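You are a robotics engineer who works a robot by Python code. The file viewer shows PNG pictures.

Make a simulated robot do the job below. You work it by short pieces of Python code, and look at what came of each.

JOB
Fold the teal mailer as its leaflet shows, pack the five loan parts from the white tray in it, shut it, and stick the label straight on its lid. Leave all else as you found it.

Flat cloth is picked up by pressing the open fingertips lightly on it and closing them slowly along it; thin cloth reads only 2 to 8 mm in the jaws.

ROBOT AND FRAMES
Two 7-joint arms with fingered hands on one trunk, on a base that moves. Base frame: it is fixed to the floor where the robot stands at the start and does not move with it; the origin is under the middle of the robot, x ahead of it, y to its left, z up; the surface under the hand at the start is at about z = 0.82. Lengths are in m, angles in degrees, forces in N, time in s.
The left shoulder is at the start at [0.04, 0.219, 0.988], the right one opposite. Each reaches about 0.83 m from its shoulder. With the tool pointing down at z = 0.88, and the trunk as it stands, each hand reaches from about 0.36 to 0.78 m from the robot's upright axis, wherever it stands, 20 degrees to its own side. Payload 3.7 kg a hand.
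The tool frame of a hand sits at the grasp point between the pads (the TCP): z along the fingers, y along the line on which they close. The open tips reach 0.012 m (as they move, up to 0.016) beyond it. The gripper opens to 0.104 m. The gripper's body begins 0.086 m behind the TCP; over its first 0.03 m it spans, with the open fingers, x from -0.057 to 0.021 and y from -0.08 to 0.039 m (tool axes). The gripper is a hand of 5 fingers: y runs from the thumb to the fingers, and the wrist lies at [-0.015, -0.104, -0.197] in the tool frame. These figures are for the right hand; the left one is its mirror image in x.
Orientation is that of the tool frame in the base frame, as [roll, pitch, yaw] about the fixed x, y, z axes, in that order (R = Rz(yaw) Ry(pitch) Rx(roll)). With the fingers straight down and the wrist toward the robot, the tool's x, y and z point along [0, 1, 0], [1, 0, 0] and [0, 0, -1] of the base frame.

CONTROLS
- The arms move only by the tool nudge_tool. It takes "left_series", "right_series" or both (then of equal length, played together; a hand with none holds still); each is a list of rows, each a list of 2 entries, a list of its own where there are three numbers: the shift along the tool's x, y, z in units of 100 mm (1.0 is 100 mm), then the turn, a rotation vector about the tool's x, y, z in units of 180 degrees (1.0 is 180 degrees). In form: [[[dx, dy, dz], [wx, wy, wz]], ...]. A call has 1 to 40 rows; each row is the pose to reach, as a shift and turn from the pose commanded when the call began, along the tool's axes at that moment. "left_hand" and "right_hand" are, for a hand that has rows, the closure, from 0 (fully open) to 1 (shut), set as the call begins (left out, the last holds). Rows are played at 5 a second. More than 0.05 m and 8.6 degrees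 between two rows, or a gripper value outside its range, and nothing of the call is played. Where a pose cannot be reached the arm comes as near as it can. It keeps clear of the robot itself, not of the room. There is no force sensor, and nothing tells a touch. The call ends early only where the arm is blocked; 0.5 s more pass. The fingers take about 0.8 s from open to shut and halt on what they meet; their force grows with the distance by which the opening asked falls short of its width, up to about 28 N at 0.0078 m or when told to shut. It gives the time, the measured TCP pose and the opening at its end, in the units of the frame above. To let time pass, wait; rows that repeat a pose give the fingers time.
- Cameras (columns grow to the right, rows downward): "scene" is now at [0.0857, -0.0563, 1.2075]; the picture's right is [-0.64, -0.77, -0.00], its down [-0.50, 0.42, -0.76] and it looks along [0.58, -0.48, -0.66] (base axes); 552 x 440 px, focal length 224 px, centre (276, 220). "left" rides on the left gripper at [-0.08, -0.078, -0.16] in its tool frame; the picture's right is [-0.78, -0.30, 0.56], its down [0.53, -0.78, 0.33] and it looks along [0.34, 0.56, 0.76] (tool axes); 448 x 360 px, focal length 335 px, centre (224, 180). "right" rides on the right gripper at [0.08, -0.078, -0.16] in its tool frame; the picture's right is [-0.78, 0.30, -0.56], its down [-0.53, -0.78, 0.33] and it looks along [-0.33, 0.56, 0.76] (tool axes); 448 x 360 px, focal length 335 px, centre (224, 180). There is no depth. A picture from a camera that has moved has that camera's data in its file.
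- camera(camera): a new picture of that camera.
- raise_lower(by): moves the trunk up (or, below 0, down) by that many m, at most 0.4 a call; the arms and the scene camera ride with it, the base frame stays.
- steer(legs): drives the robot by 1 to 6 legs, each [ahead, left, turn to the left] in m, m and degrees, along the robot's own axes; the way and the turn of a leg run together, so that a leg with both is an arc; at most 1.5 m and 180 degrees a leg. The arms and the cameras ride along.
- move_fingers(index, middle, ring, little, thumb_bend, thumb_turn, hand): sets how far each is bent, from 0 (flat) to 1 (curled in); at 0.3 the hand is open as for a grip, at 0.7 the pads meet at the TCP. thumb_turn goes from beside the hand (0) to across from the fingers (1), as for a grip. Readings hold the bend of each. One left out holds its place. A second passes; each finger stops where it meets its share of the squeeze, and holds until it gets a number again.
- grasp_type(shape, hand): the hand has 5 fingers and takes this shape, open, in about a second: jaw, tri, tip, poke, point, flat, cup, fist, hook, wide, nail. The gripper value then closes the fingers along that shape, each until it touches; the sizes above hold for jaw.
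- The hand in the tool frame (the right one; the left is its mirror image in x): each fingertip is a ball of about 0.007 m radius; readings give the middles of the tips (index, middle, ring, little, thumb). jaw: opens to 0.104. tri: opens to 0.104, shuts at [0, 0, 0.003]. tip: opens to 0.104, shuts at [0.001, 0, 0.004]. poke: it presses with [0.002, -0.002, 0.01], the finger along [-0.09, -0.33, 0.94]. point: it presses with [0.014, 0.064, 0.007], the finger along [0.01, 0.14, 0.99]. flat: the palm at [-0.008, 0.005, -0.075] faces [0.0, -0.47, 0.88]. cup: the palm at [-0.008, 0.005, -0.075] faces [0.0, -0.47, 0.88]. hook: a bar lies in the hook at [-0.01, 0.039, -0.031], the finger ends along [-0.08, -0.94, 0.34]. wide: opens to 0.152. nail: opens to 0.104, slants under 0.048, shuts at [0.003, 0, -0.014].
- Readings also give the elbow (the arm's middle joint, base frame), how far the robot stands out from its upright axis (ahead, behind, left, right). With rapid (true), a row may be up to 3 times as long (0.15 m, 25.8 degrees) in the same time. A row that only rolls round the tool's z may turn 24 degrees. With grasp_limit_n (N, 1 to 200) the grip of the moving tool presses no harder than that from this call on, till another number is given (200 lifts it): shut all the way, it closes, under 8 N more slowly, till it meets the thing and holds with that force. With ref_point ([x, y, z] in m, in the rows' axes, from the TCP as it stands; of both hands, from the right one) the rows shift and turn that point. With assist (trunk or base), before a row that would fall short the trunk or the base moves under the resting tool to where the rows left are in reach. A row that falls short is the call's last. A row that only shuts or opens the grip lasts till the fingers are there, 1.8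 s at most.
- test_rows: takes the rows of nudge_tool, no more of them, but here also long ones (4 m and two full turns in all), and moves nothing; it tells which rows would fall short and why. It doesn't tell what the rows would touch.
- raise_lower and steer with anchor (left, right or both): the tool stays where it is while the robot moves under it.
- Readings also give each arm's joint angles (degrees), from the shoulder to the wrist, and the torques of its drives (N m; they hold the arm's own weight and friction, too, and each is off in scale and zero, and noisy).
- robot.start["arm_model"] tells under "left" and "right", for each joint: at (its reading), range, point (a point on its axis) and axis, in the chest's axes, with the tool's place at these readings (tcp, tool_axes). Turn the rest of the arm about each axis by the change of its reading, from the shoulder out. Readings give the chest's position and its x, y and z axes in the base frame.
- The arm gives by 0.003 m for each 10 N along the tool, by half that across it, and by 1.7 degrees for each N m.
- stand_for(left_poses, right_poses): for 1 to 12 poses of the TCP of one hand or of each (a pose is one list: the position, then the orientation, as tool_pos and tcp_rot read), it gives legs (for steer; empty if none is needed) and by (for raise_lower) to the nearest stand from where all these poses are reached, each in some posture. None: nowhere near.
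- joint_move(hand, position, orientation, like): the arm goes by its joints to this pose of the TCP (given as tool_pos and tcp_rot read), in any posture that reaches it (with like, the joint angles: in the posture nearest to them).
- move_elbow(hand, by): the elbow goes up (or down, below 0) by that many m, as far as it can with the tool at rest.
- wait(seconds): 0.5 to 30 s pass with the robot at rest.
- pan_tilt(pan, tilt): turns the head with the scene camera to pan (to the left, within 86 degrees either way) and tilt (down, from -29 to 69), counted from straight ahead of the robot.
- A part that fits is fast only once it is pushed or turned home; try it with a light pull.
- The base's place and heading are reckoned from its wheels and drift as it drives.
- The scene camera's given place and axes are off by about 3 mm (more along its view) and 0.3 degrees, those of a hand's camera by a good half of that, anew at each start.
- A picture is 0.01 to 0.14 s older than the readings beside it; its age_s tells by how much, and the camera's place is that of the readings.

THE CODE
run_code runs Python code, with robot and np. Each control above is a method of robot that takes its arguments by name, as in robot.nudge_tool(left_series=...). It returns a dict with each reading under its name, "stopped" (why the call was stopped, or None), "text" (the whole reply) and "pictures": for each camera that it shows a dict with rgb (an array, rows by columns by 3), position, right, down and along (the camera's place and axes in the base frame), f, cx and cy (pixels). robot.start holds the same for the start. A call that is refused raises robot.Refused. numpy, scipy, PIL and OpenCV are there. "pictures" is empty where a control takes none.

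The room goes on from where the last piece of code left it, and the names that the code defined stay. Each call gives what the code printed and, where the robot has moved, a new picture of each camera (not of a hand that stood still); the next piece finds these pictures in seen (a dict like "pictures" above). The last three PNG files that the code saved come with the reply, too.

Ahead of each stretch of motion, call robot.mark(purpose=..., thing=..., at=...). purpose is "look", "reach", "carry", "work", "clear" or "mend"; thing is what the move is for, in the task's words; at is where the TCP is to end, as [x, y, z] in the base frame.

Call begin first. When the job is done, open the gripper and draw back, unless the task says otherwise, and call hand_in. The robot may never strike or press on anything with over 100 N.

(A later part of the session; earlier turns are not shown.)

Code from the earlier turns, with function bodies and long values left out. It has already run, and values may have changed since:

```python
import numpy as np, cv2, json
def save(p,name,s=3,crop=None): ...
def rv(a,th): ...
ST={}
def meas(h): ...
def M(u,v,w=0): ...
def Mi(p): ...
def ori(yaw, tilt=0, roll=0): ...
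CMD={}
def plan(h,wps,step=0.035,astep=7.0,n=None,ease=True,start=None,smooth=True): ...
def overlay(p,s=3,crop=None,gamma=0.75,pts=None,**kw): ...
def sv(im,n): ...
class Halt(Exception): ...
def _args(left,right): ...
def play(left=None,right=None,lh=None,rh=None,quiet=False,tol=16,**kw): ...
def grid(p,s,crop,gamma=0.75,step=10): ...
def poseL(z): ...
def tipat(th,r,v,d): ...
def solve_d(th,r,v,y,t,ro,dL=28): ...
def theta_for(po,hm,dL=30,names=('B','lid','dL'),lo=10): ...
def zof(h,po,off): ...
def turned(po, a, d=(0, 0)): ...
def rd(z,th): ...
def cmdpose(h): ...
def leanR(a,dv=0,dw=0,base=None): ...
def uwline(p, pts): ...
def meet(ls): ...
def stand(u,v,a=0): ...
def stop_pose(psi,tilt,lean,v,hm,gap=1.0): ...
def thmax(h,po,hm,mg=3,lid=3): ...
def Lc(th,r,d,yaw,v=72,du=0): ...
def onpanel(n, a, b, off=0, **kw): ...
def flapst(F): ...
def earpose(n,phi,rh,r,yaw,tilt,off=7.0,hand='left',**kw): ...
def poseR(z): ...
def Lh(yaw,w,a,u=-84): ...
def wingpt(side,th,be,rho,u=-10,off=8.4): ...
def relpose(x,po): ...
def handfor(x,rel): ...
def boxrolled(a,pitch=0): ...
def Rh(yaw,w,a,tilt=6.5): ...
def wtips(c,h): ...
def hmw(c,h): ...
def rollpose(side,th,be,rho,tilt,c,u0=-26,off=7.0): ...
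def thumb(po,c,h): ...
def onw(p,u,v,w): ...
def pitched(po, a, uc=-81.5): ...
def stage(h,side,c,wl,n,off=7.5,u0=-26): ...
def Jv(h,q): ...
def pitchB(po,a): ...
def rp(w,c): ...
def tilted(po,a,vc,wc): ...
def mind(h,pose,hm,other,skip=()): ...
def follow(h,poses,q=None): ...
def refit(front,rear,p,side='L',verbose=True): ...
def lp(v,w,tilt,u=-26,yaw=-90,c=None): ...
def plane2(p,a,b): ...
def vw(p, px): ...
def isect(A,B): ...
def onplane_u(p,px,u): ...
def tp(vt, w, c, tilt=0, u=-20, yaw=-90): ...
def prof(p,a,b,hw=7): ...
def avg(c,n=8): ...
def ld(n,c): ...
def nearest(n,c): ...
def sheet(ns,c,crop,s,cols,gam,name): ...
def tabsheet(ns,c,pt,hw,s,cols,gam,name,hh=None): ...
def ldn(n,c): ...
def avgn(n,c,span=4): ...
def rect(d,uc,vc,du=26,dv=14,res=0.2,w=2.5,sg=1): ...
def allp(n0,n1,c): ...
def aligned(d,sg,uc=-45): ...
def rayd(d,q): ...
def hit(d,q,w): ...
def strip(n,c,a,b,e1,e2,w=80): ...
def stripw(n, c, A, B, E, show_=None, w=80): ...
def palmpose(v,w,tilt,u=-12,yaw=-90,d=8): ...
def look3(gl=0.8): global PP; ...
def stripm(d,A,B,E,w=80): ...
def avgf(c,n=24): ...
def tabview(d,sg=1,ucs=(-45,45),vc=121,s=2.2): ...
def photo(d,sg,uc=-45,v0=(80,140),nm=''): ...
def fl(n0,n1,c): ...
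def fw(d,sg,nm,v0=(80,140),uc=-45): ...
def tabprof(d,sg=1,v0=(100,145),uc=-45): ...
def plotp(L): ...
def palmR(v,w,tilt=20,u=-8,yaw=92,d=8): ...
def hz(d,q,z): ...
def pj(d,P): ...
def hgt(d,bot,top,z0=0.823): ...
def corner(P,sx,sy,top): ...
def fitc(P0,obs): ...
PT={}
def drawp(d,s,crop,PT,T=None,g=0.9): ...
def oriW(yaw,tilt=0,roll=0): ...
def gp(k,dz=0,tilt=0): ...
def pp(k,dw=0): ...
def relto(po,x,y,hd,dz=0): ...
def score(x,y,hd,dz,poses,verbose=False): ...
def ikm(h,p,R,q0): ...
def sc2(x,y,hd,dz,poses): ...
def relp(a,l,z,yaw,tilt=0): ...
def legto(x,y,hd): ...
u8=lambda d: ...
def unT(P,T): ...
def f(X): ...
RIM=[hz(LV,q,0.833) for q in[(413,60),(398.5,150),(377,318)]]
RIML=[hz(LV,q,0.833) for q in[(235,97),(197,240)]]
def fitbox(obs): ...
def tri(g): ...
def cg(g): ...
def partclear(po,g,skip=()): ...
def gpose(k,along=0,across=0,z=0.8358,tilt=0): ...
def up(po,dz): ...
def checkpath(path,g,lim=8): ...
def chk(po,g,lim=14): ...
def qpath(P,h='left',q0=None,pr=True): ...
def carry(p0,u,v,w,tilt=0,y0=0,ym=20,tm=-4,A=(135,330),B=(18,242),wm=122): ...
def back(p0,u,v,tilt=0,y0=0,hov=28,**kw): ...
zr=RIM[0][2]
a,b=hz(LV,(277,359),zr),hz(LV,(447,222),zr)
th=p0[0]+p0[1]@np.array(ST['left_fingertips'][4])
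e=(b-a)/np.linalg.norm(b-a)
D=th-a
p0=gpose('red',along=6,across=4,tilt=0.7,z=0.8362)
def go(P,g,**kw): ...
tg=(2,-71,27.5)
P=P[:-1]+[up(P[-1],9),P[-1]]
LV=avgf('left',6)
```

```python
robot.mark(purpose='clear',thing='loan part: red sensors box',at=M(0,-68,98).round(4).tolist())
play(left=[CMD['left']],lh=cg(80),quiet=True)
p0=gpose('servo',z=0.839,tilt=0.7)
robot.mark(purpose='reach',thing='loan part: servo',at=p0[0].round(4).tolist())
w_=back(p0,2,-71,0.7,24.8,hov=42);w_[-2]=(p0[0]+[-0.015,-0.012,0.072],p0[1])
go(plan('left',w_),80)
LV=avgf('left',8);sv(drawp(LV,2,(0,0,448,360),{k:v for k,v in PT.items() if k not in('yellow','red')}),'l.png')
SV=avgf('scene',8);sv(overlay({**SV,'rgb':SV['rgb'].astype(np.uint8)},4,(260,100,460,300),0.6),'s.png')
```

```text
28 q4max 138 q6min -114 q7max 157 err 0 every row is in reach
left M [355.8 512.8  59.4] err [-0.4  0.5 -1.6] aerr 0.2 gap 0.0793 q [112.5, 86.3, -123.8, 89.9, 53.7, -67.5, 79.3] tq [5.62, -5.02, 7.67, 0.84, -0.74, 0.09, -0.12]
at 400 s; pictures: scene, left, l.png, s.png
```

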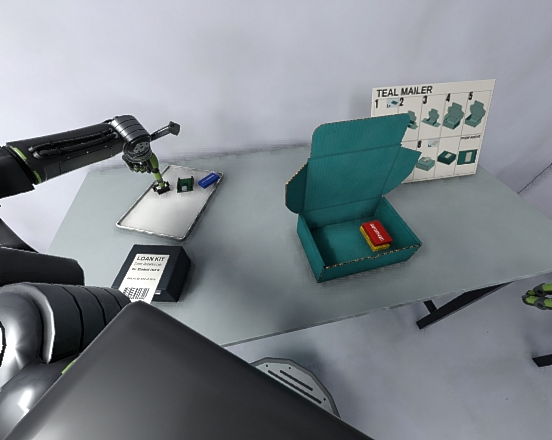

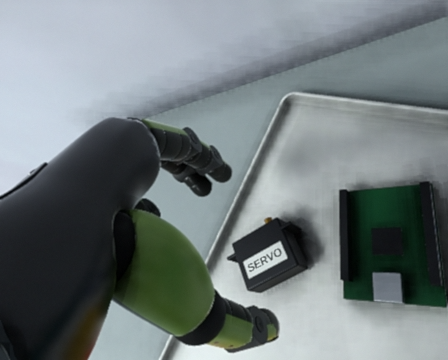

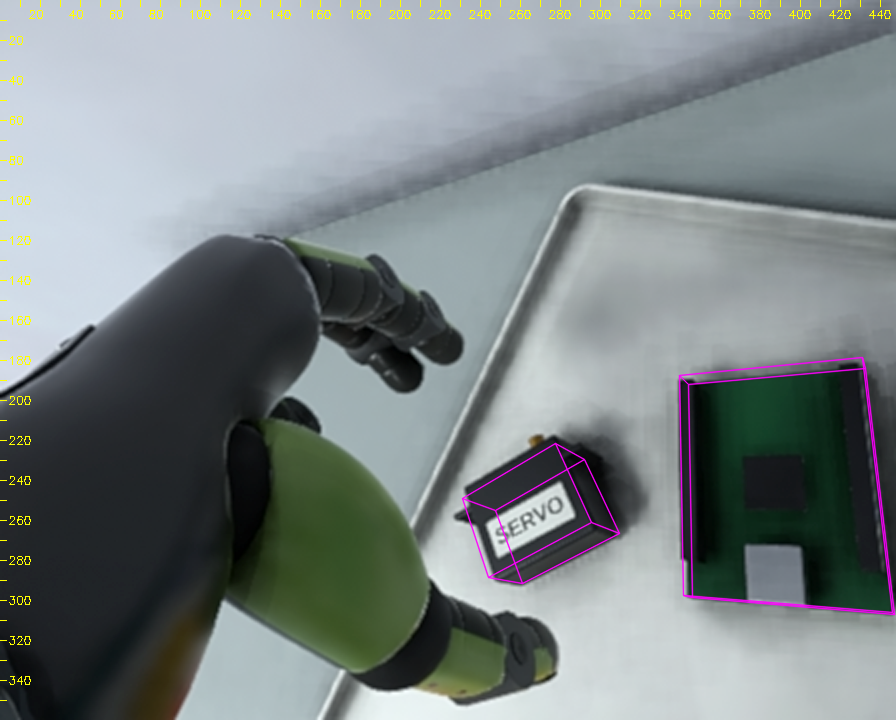

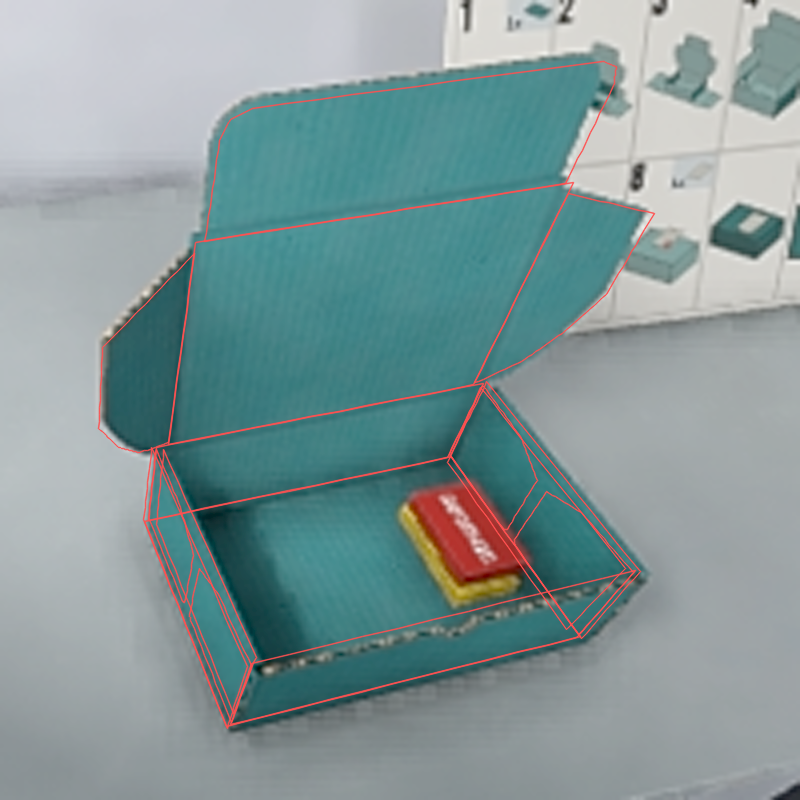

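```python
LV=avgf('left',16)
sv(grid({'rgb':LV['rgb'].astype(np.uint8)},9,(215,200,325,300),0.55),'l.png')
Pp=PT['servo'];Rm=rv([0,0,1],24.8)
def loc(px,z): return (Rm.T@(hz(LV,px,z)-[Pp[0],Pp[1],0.823])*1000).round(1)
for z in(0.843,0.846):
    print(z,[loc(q,z) for q in[(233,244),(277,219),(295,263),(247,290)]])
print(loc((268.5,220),0.834))
```

```text
0.843 [array([18.3, 18.1, 20. ]), array([ 17.4, -18.9,  20. ]), array([-14.2, -17.8,  20. ]), array([-15. ,  19.4,  20. ])]
0.846 [array([16.8, 16.6, 23. ]), array([ 16. , -19.8,  23. ]), array([-15.2, -18.8,  23. ]), array([-16. ,  17.9,  23. ])]
[ 24.5 -10.1  11. ]
at 400 s; pictures: l.png
```

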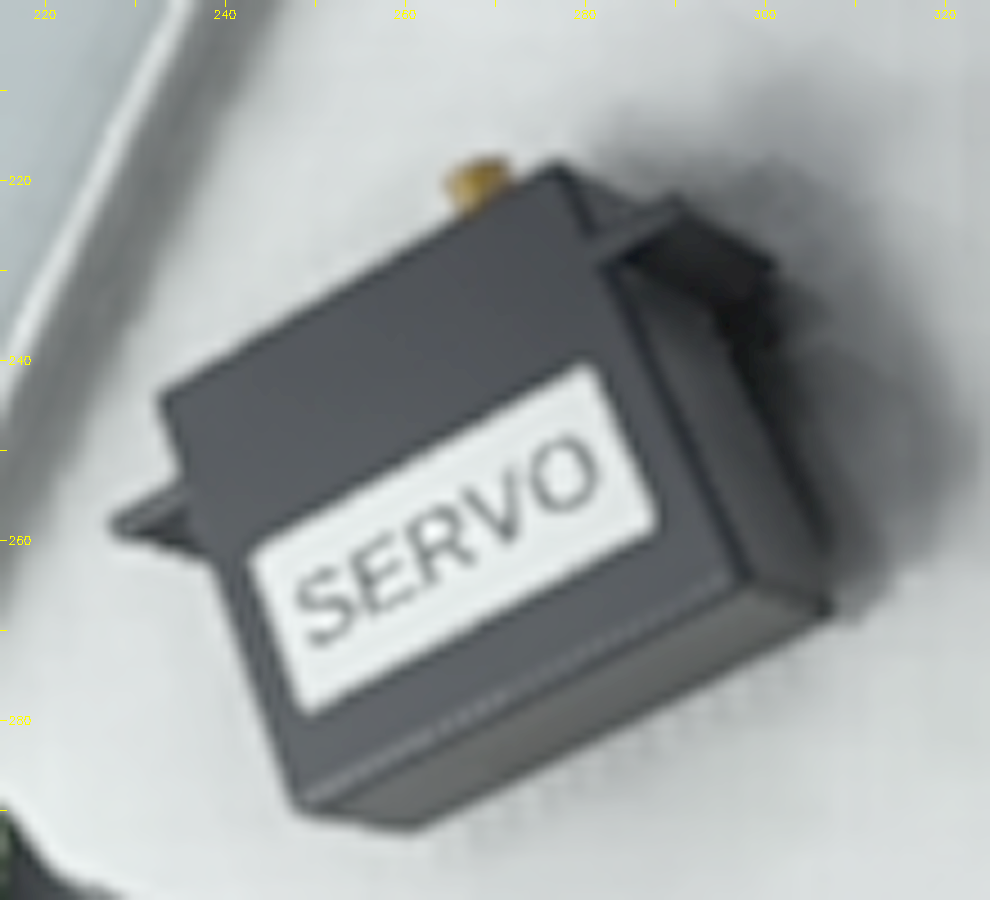

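```python
p0=gpose('servo',along=-7,across=1.5,z=0.8405,tilt=3.5)
print(partclear(p0,46,skip=('yellow','red')))
play(left=plan('left',[up(p0,28),p0],n=5),lh=cg(46))
r=play(left=[p0],lh=1.0,grasp_limit_n=10)
print(ST['left_fingertips'],ST['left_bend'])
LV=avgf('left',6);save(((LV['rgb']/255)**0.6*255).astype(np.uint8),'l.png',4,(130,120,330,340))
```

```text
['th-servo 7.3', 'mid-rimL 5.7']
left M [355.8 519.   21.7] err [ 1.  -0.3  1.2] aerr 0.3 gap 0.0458 q [106.7, 85.9, -126.5, 90.6, 47.3, -61.4, 87.7] tq [5.89, -3.31, 7.49, 0.9, -0.72, 0.04, -0.14]
left M [356.1 519.3  21.7] err [1.3 0.  1.2] aerr 0.2 gap 0.0329 q [106.7, 86.0, -126.5, 90.5, 47.4, -61.3, 87.6] tq [5.66, -3.13, 7.44, 0.46, -0.8, 0.15, -0.1]
[[-0.0083, 0.0233, 0.0044], [0.0091, 0.0229, 0.0038], [0.0251, -0.0072, -0.0568], [0.0361, -0.0079, -0.064], [0.0004, -0.0242, 0.0032]] [0.58, 0.58, 0.96, 0.98, 0.57, 1.0]
at 402 s; pictures: scene, left, l.png
```

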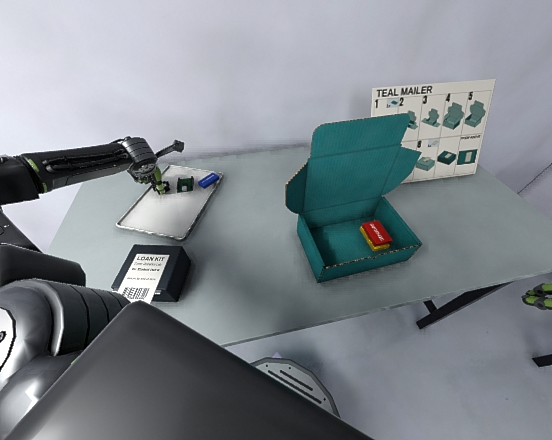

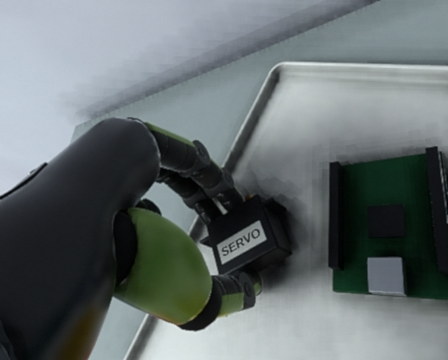

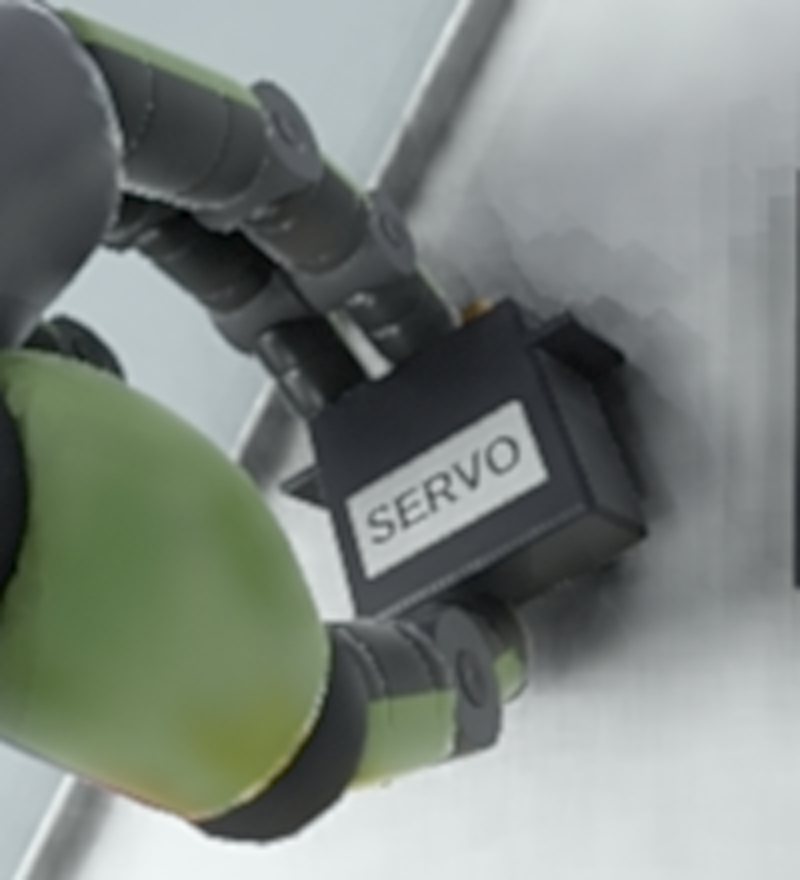

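```python
tg=(4,60,20.0)
robot.mark(purpose='carry',thing='loan part: servo',at=M(*tg).round(4).tolist())
w_=carry(p0,*tg,3.5,24.8)
w_[4]=(M(-20,92,114),ori(5,3.5))
P=plan('left',w_)
P=P[:-1]+[up(P[-1],9),P[-1]]
go(P,36)
LV=avgf('left',6);save(((LV['rgb']/255)**0.6*255).astype(np.uint8),'l.png',2)
```

```text
27 q4max 139 q6min -110 q7max 160 err 0 every row is in reach
25 [ 4. 60. 29.] lit-iL 8
26 [ 4. 60. 20.] lit-iL 7
left M [ 5.1 58.4 21.3] err [ 1.1 -1.6  1.3] aerr 0.4 gap 0.0312 q [99.1, 9.4, -118.1, 105.8, 64.4, -92.4, 140.8] tq [12.78, 1.76, 6.54, 0.61, -0.54, -0.59, -0.21]
at 409 s; pictures: scene, left, l.png
```

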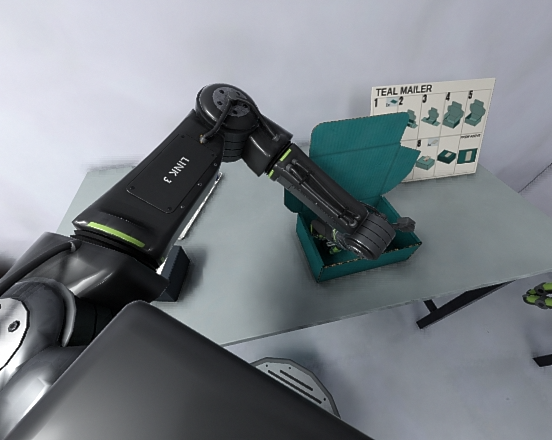

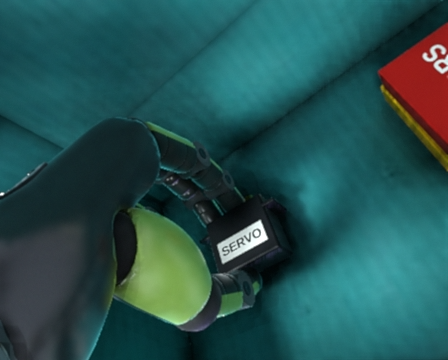

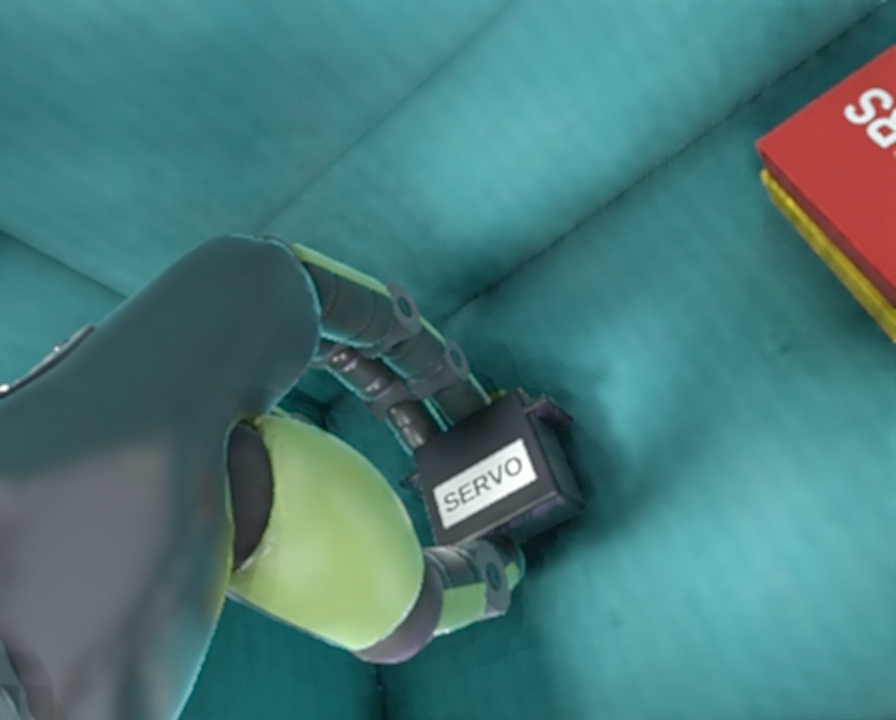

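```python
robot.mark(purpose='clear',thing='loan part: servo',at=M(0,62,98).round(4).tolist())
play(left=[CMD['left']],lh=cg(62),quiet=True)
p0=gpose('pcb',along=13,tilt=0.7)
w_=[(M(4,60,70),ori(0,3.5)),(M(0,64,98),ori(1,3)),(M(-20,94,114),ori(5,2)),(M(-35,155,122),ori(13,-1)),(M(18,242,122),ori(18,-3)),(M(170,330,115),ori(-12,-2)),(M(300,405,100),ori(-58,0)),(p0[0]+[-0.006,-0.003,0.055],oriW(-89,0.7)),up(p0,30)]
robot.mark(purpose='reach',thing='loan part: circuit board',at=p0[0].round(4).tolist())
go(plan('left',w_,astep=7.5),62)
LV=avgf('left',12);sv(drawp(LV,2,(0,0,448,360),{k:v for k,v in PT.items() if k in('pcb','blue')}),'l.png')
SV=avgf('scene',8);sv(overlay({**SV,'rgb':SV['rgb'].astype(np.uint8)},4,(260,100,460,300),0.6),'s.png')
```

```text
28 q4max 140 q6min -104 q7max 157 err 0 every row is in reach
left M [375.1 439.   46.2] err [-1.9  0.7  0.4] aerr 0.4 gap 0.0626 q [80.2, 49.6, -96.5, 1.0, 141.0, -91.9, -103.4] tq [11.66, 3.57, 2.3, -0.02, 0.74, -0.06, -0.1]
at 417 s; pictures: scene, left, l.png, s.png
```

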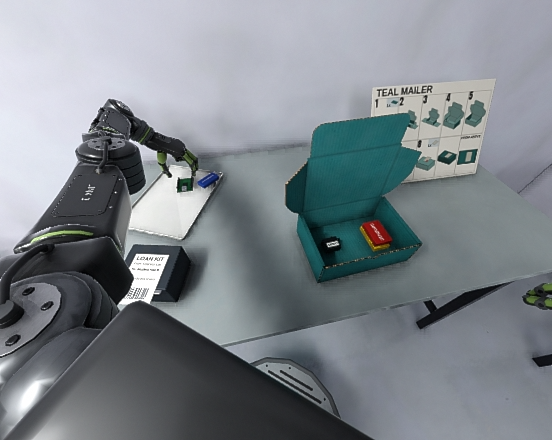

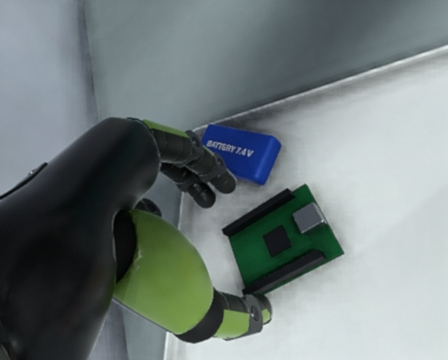

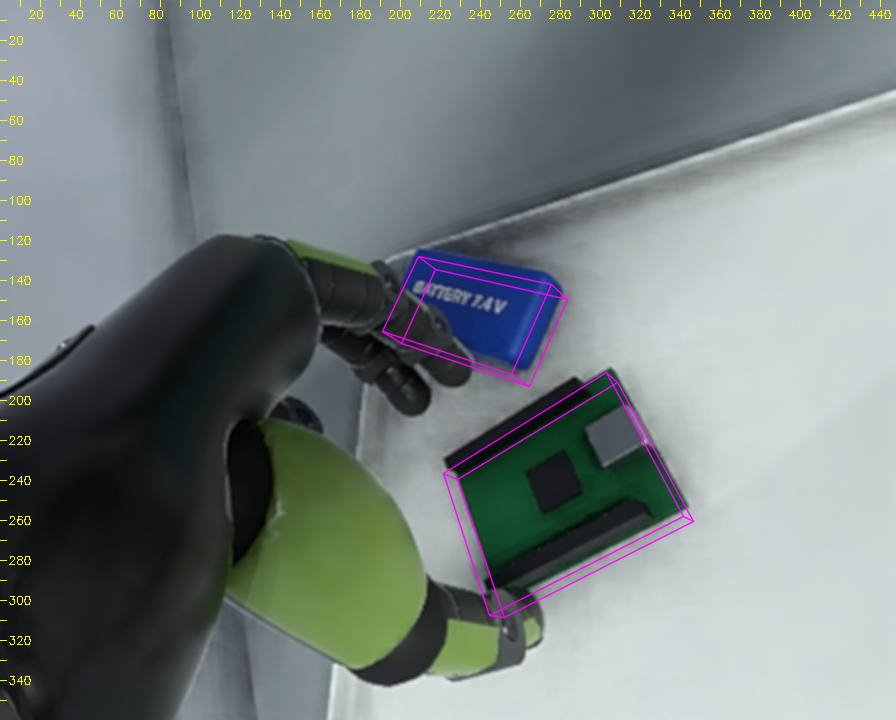

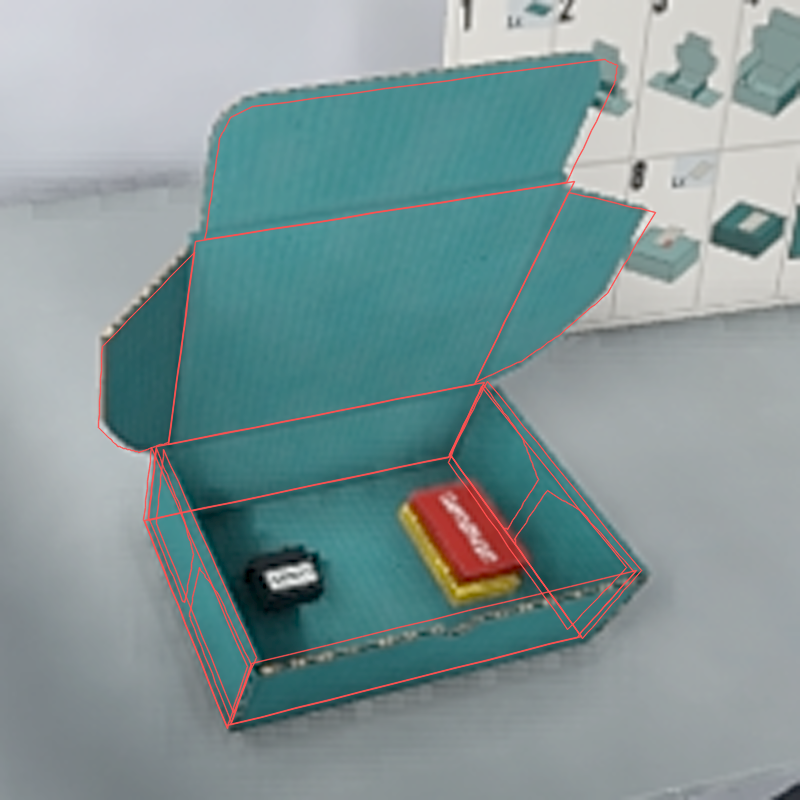

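```python
sv(grid({'rgb':LV['rgb'].astype(np.uint8)},6,(185,110,355,320),0.6),'l.png')
pm,Rm=meas('left')
def tl(px,z): return (Rm.T@(hz(LV,px,z)-pm)*1000).round(1)
for z in (0.825,0.8265): print(z,[tl(q,z) for q in[(305,184.5),(344,253)]])
for z in (0.833,0.836): print(z,[tl(q,z) for q in[(222,229),(288,188),(325,256),(246,296)]])
print(robot.test_rows(**_args(plan('left',[p0],n=3),None))['text'])
print(ST['chest position'],ST['trunk travel left (down, up)'],ST['left_fingertips'])
```

```text
0.825 [array([-45.3,  29.5,  41.8]), array([-46.1, -21.8,  40.8])]
0.8265 [array([-45.5,  28.7,  40.3]), array([-46.4, -22.3,  39.3])]
0.833 [array([20.1, 30. , 33.8]), array([-35.8,  29.7,  33.8]), array([-37.3, -20.6,  32.8]), array([ 18.9, -19.9,  32.8])]
0.836 [array([18.5, 28.4, 30.8]), array([-36.5,  28. ,  30.7]), array([-37.9, -21.5,  29.8]), array([ 17.3, -20.7,  29.8])]
left hand would fall short: row 1, 2, 3 (row 1: joint 4 at its end (1 is at the shoulder); short by 0.01 m and 0.0 degrees; the last pose is in reach with the trunk moved by -0.05 m; with assist the robot looks for a place from which the rows are in reach)
left fingertips at the last pose, as now bent (base frame): [[0.809, -0.05, 0.833], [0.827, -0.051, 0.833], [0.845, -0.006, 0.892], [0.857, -0.005, 0.898], [0.822, 0.027, 0.833]]
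[0.0692, -0.1479, 1.1302] [-0.369, 0.102] [[-0.0094, 0.0376, 0.0035], [0.0088, 0.0388, 0.0041], [0.0248, -0.0071, -0.0564], [0.0369, -0.0074, -0.0618], [-0.0003, -0.0383, 0.0035]]
at 417 s; pictures: scene, l.png
```

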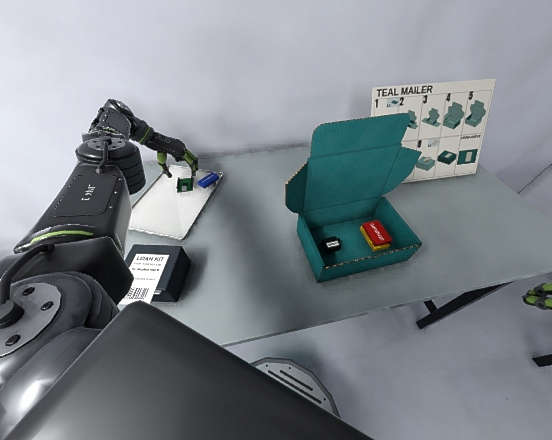

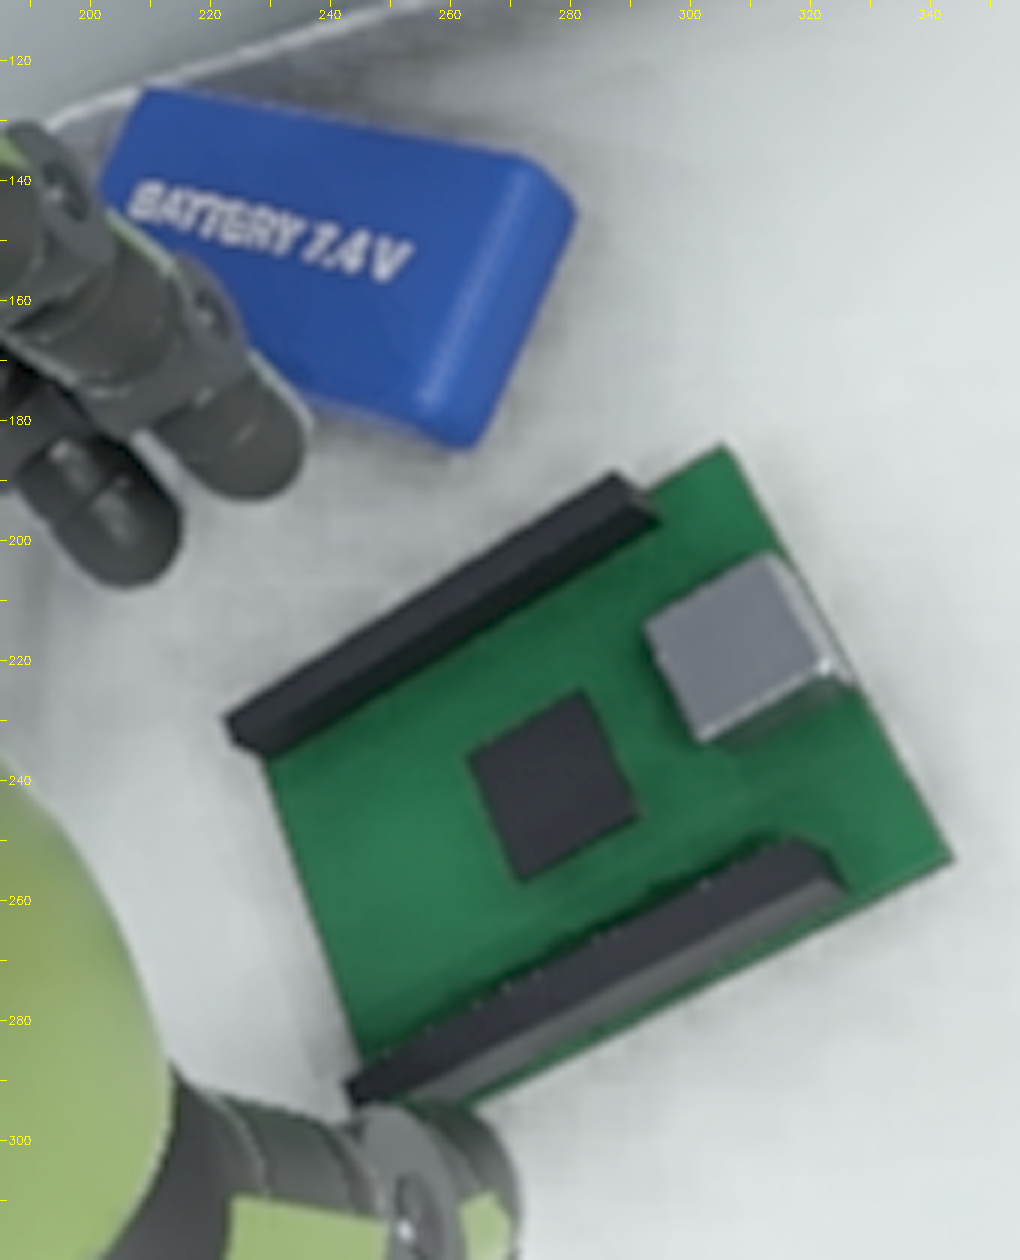

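```python
c=pm+Rm@[0.001,0.003,0];c[2]=0.8347
p0=(c,oriW(PT['pcb'][2]-90,0.2,4.5))
P=plan('left',[up(p0,20),p0],n=4)
print(robot.test_rows(**_args(P,None))['text'])
play(left=P)
r=play(left=[p0],lh=1.0,grasp_limit_n=8)
print(ST['left_fingertips'],ST['left_bend'])
LV=avgf('left',6);save(((LV['rgb']/255)**0.6*255).astype(np.uint8),'l.png',4,(130,120,350,340))
```

```text
every row is in reach
left fingertips at the last pose, as now bent (base frame): [[0.809, -0.052, 0.831], [0.826, -0.053, 0.832], [0.84, -0.008, 0.893], [0.851, -0.008, 0.9], [0.821, 0.024, 0.832]]
left M [376.5 435.7  16.3] err [ 0.5 -0.3  1.6] aerr 0.2 gap 0.0628 q [76.8, 61.9, -94.7, 28.1, 140.4, -74.8, -99.1] tq [8.29, 3.4, 4.27, -0.15, 0.4, 0.0, -0.23]
left M [376.4 435.6  15.5] err [ 0.4 -0.4  0.8] aerr 0.2 gap 0.0507 q [76.9, 61.9, -94.7, 28.2, 140.4, -74.7, -99.0] tq [8.61, 4.1, 3.87, -0.13, 0.14, 0.09, -0.22]
[[-0.0084, 0.0334, 0.0033], [0.0097, 0.0284, 0.0039], [0.0248, -0.0071, -0.0564], [0.0369, -0.0074, -0.0618], [0.0002, -0.0336, 0.0027]] [0.5, 0.53, 0.95, 0.96, 0.49, 1.0]
at 419 s; pictures: scene, left, l.png
```

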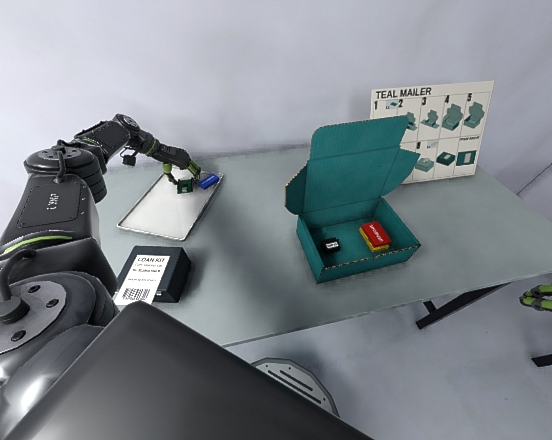

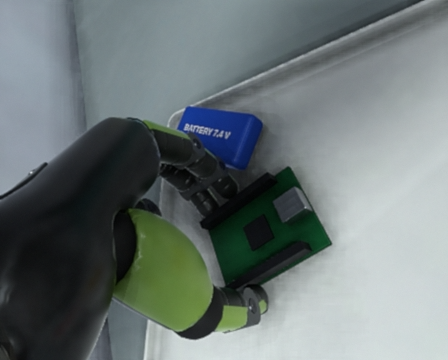

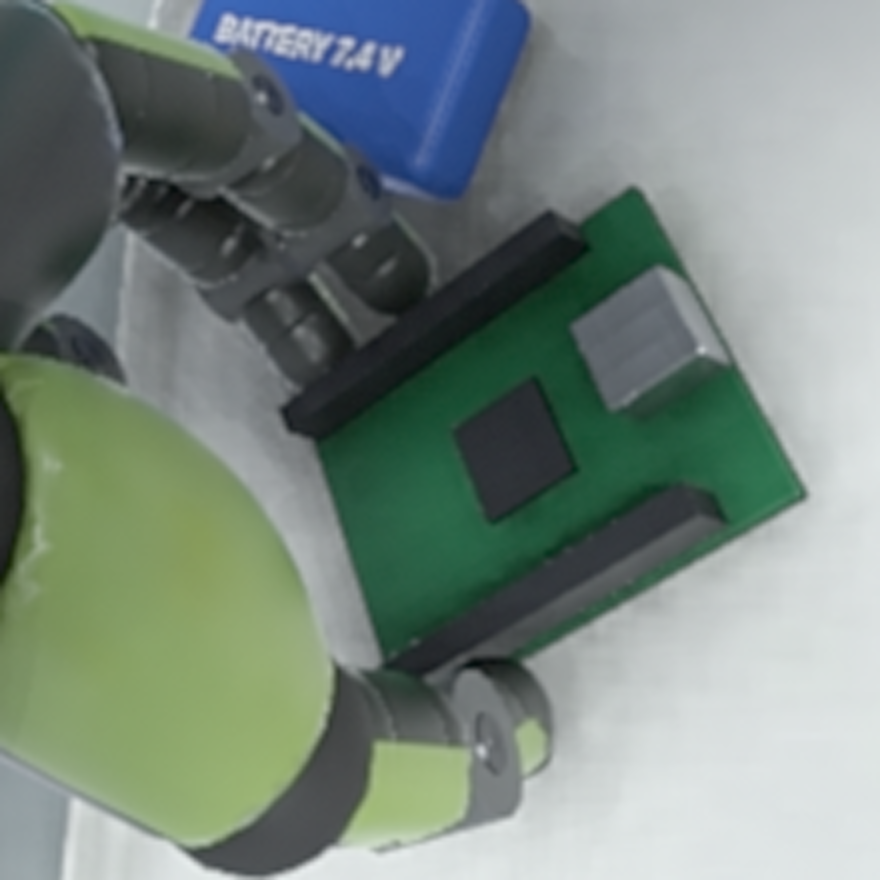

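```python
tg=(4,-1,15)
robot.mark(purpose='carry',thing='loan part: circuit board',at=M(*tg).round(4).tolist())
play(left=[up(p0,2),up(p0,5),up(p0,11),up(p0,19),up(p0,28)])
print(ST['left_fingertips'],ST['left_bend'])
LV=avgf('left',6);save(((LV['rgb']/255)**0.6*255).astype(np.uint8),'l.png',4,(130,120,350,340))
```

```text
left M [374.4 435.5  42.9] err [-1.6 -0.4  0.2] aerr 0.2 gap 0.0438 q [81.1, 64.6, -94.6, 33.1, 136.6, -75.4, -94.9] tq [9.94, 3.37, 5.33, 0.27, 0.76, 0.01, -0.17]
[[-0.0088, 0.0273, 0.004], [0.0083, 0.0274, 0.0039], [0.0246, -0.0062, -0.0649], [0.0369, -0.0058, -0.0694], [0.0013, -0.033, 0.0034]] [0.54, 0.54, 1.0, 1.0, 0.51, 1.0]
at 421 s; pictures: scene, left, l.png
```

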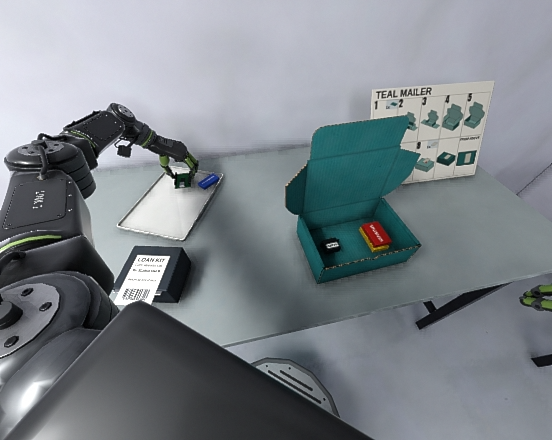

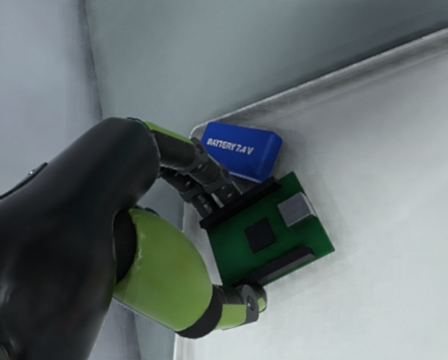

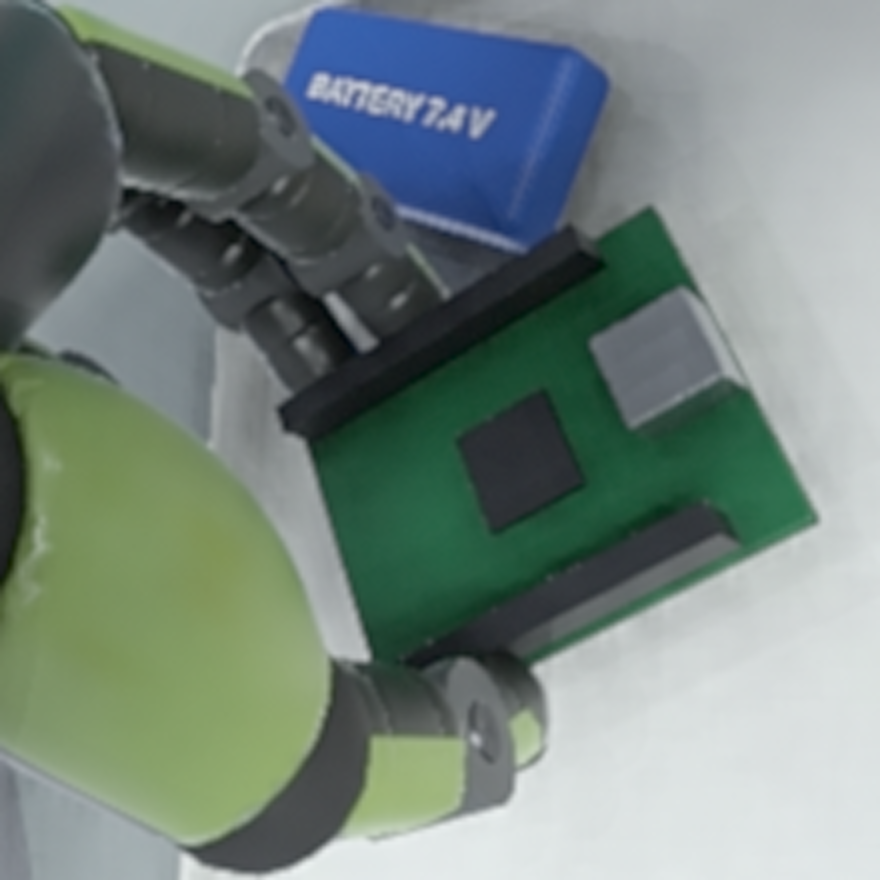

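```python
tg=(4,0.5,15)
Rp=ori(0,0.2,1.5)
w_=[(p0[0]+[-0.012,-0.004,0.058],oriW(-87,0.2,4)),(M(300,405,100),ori(-58,0,2)),(M(170,330,115),ori(-12,-2)),(M(18,242,124),ori(18,-3)),(M(-35,155,124),ori(13,-1)),(M(-22,55,115),ori(3,0)),(M(1,5,98),Rp),(M(4,0.5,70),Rp),(M(4,0.5,34),Rp)]
go(plan('left',w_,astep=7.5),48)
LV=avgf('left',6);save(((LV['rgb']/255)**0.6*255).astype(np.uint8),'l.png',2)
```

```text
30 q4max 140 q6min -114 q7max 157 err 0 every row is in reach
left M [ 3.9 -1.5 34.6] err [-0.1 -2.   0.6] aerr 0.2 gap 0.0432 q [99.7, 2.3, -116.5, 90.3, 71.1, -88.3, 130.8] tq [13.45, 1.96, 6.38, -0.06, -0.65, -0.4, -0.11]
at 428 s; pictures: scene, left, l.png
```

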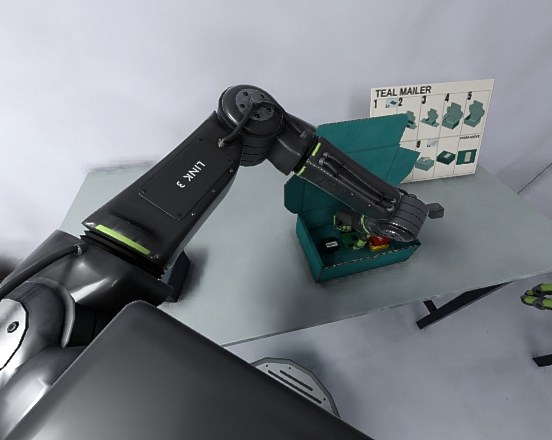

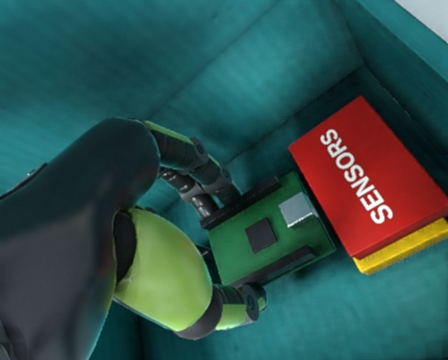

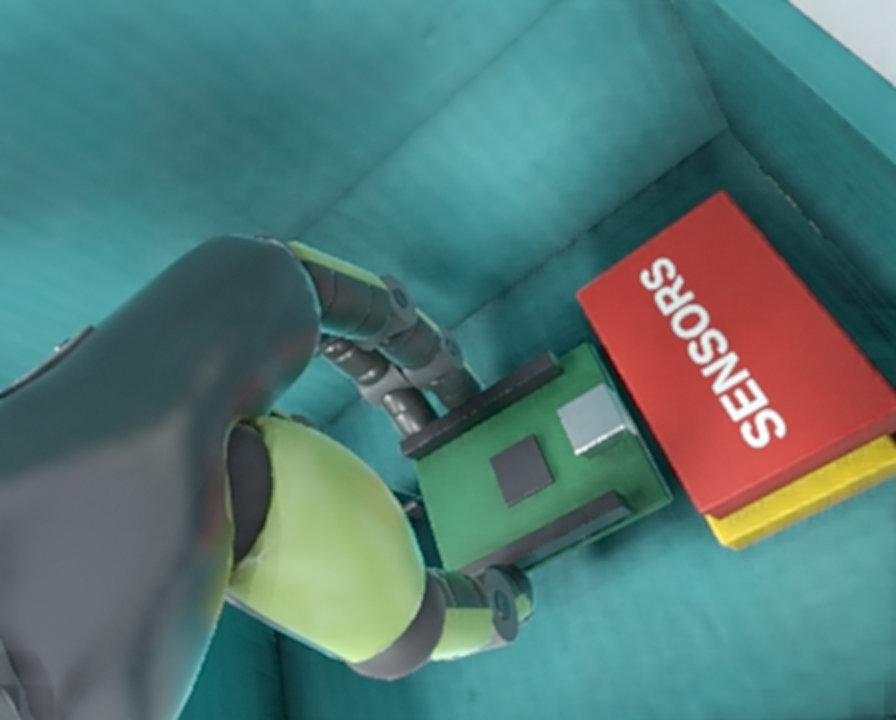

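```python
LV=avgf('left',24);LVtab=LV
sv(grid({'rgb':LV['rgb'].astype(np.uint8)},8,(345,45,448,165),0.5),'l.png')
for q,w in [((289,147),29),((351,257),29),((361,96),29),((353,258),15.5),((366,274),3)]:
    print(q,Mi(hz(LV,q,0.82+w/1000+0.0017)).round(1))
for q in [(293,171.8),(334.2,249.8)]: print(Mi(hz(LV,q,0.82+0.0346-0.009)).round(1))
for q in [(381,82),(410,117),(362,65),(447,160)]: print('foot',Mi(hz(LV,q,0.82+0.0045)).round(1))
```

```text
(289, 147) [ 39.5 -55.4  30.7]
(351, 257) [-31.8 -55.5  30.7]
(361, 96) [  40.  -102.1   30.7]
(353, 258) [-29.2 -53.7  17.2]
(366, 274) [-36.1 -53.2   4.7]
[ 27.1 -49.4  25.6]
[-23.7 -49.1  25.6]
foot [  58.3 -118.4    4.5]
foot [  27.4 -117.3    4.5]
foot [  77.8 -116.9    4.5]
foot [  -4.5 -116.7    4.5]
at 428 s; pictures: l.png
```

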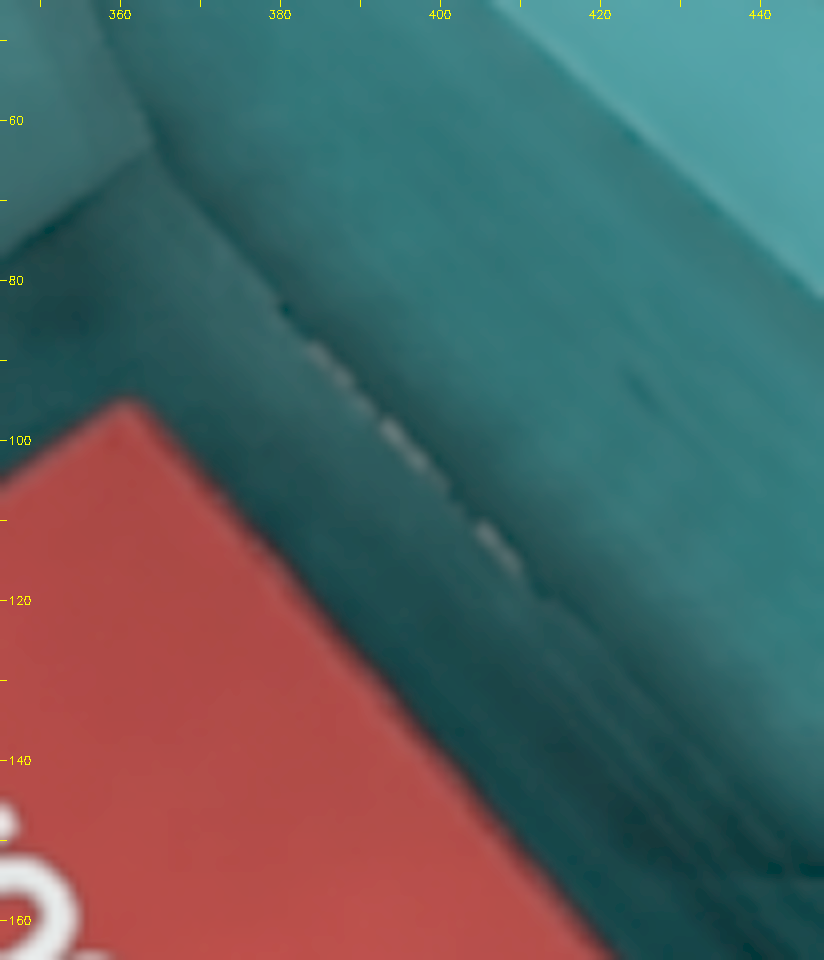

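```python
pl=(M(4,1.2,15),Rp)
play(left=plan('left',[pl],n=2))
robot.mark(purpose='clear',thing='loan part: circuit board',at=M(1,5,98).round(4).tolist())
play(left=[pl],lh=cg(60),quiet=True)
p0=gpose('blue',along=-17,tilt=0.3)
robot.mark(purpose='reach',thing='loan part: battery',at=p0[0].round(4).tolist())
w_=[(M(4,1.2,70),Rp),(M(1,5,98),Rp),(M(-22,55,115),ori(3,0)),(M(-35,155,122),ori(14,-1)),(M(18,242,122),ori(21,-3)),(M(170,315,112),ori(27,-2)),(p0[0]+[-0.018,-0.008,0.066],oriW(36,0.3)),up(p0,34)]
go(plan('left',w_),60)
LV=avgf('left',12);sv(drawp(LV,2,(0,0,448,360),{k:v for k,v in PT.items() if k in('blue',)}),'l.png')
SV=avgf('scene',8);sv(overlay({**SV,'rgb':SV['rgb'].astype(np.uint8)},4,(260,100,460,300),0.6),'s.png')
```

```text
left M [ 4.3  0.7 15.7] err [ 0.3 -0.5  0.7] aerr 0.2 gap 0.0432 q [98.3, 1.2, -119.2, 89.3, 70.3, -85.9, 132.3] tq [13.44, 2.02, 6.24, -0.03, -0.61, -0.48, -0.16]
24 q4max 137 q6min -100 q7max 159 err 0 every row is in reach
left M [353.1 373.1  49.9] err [0.9 0.1 0.1] aerr 0.5 gap 0.0611 q [102.1, 61.8, -120.6, 82.7, 60.6, -77.8, 105.7] tq [11.05, -1.1, 6.9, 0.09, -0.81, -0.23, -0.11]
at 436 s; pictures: scene, left, l.png, s.png
```

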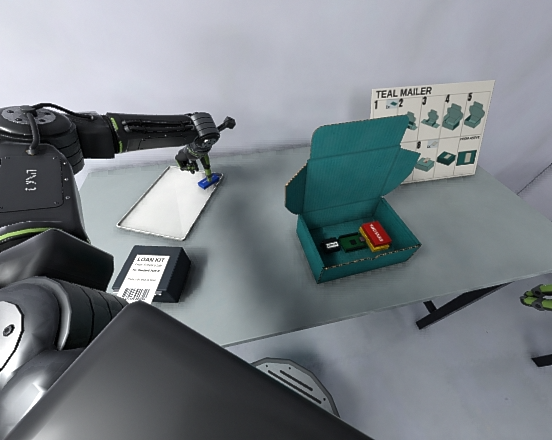

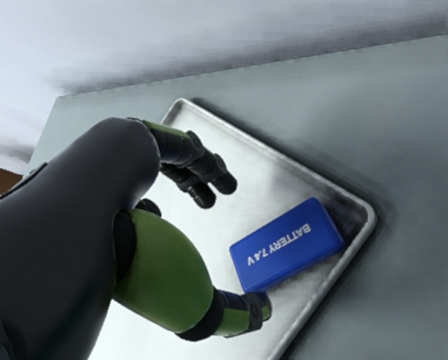

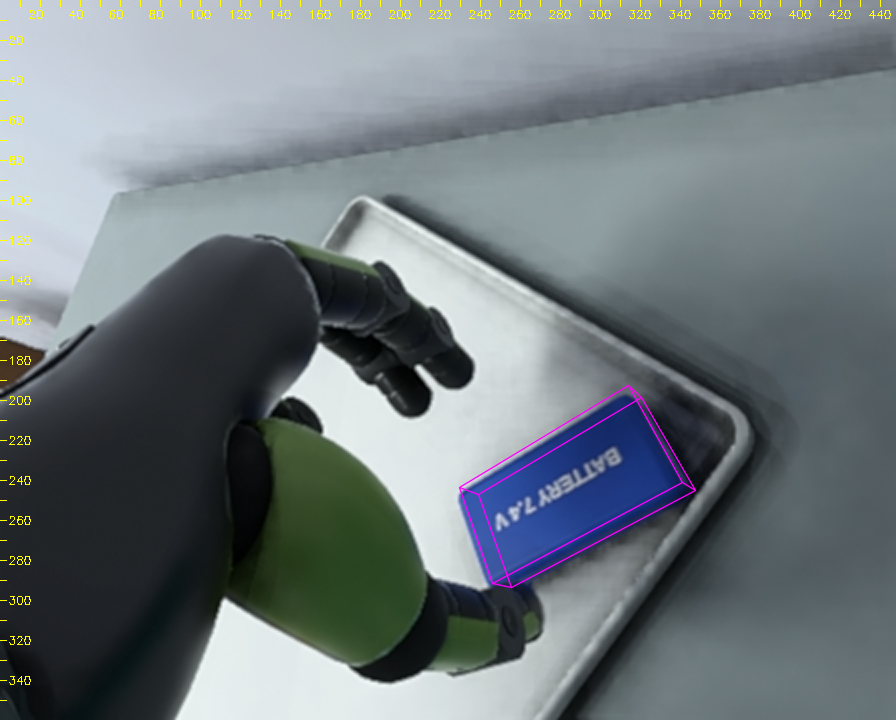

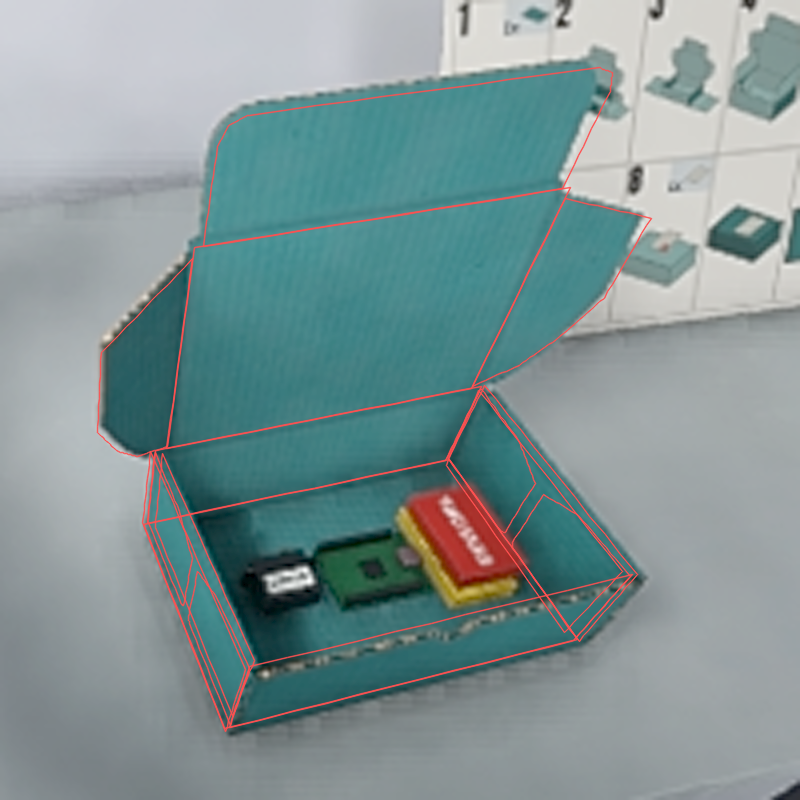

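```python
pm,Rm=meas('left')
def tl(px,z): return (Rm.T@(hz(LV,px,z)-pm)*1000).round(1)
print('blue top',[tl(q,0.836) for q in[(315,197),(230,247),(338,238),(246,291)]],'bottom',[tl(q,0.826) for q in[(346,245),(262,292)]])
a,b=tl((373,222),0.8345),tl((273,358),0.8345);print(a,b)
sv(grid({'rgb':LV['rgb'].astype(np.uint8)},6,(215,180,385,360),0.6),'l.png')
```

```text
blue top [array([-49.6,  13.8,  34.2]), array([18.1, 14.1, 33.8]), array([-49.7, -15.7,  34.2]), array([ 17.5, -17.9,  33.8])] bottom [array([-50.2, -18.5,  44.3]), array([ 11.8, -20.3,  43.8])]
[-70.7 -16.6  35.9] [ 15.9 -58.6  35.3]
at 436 s; pictures: l.png
```

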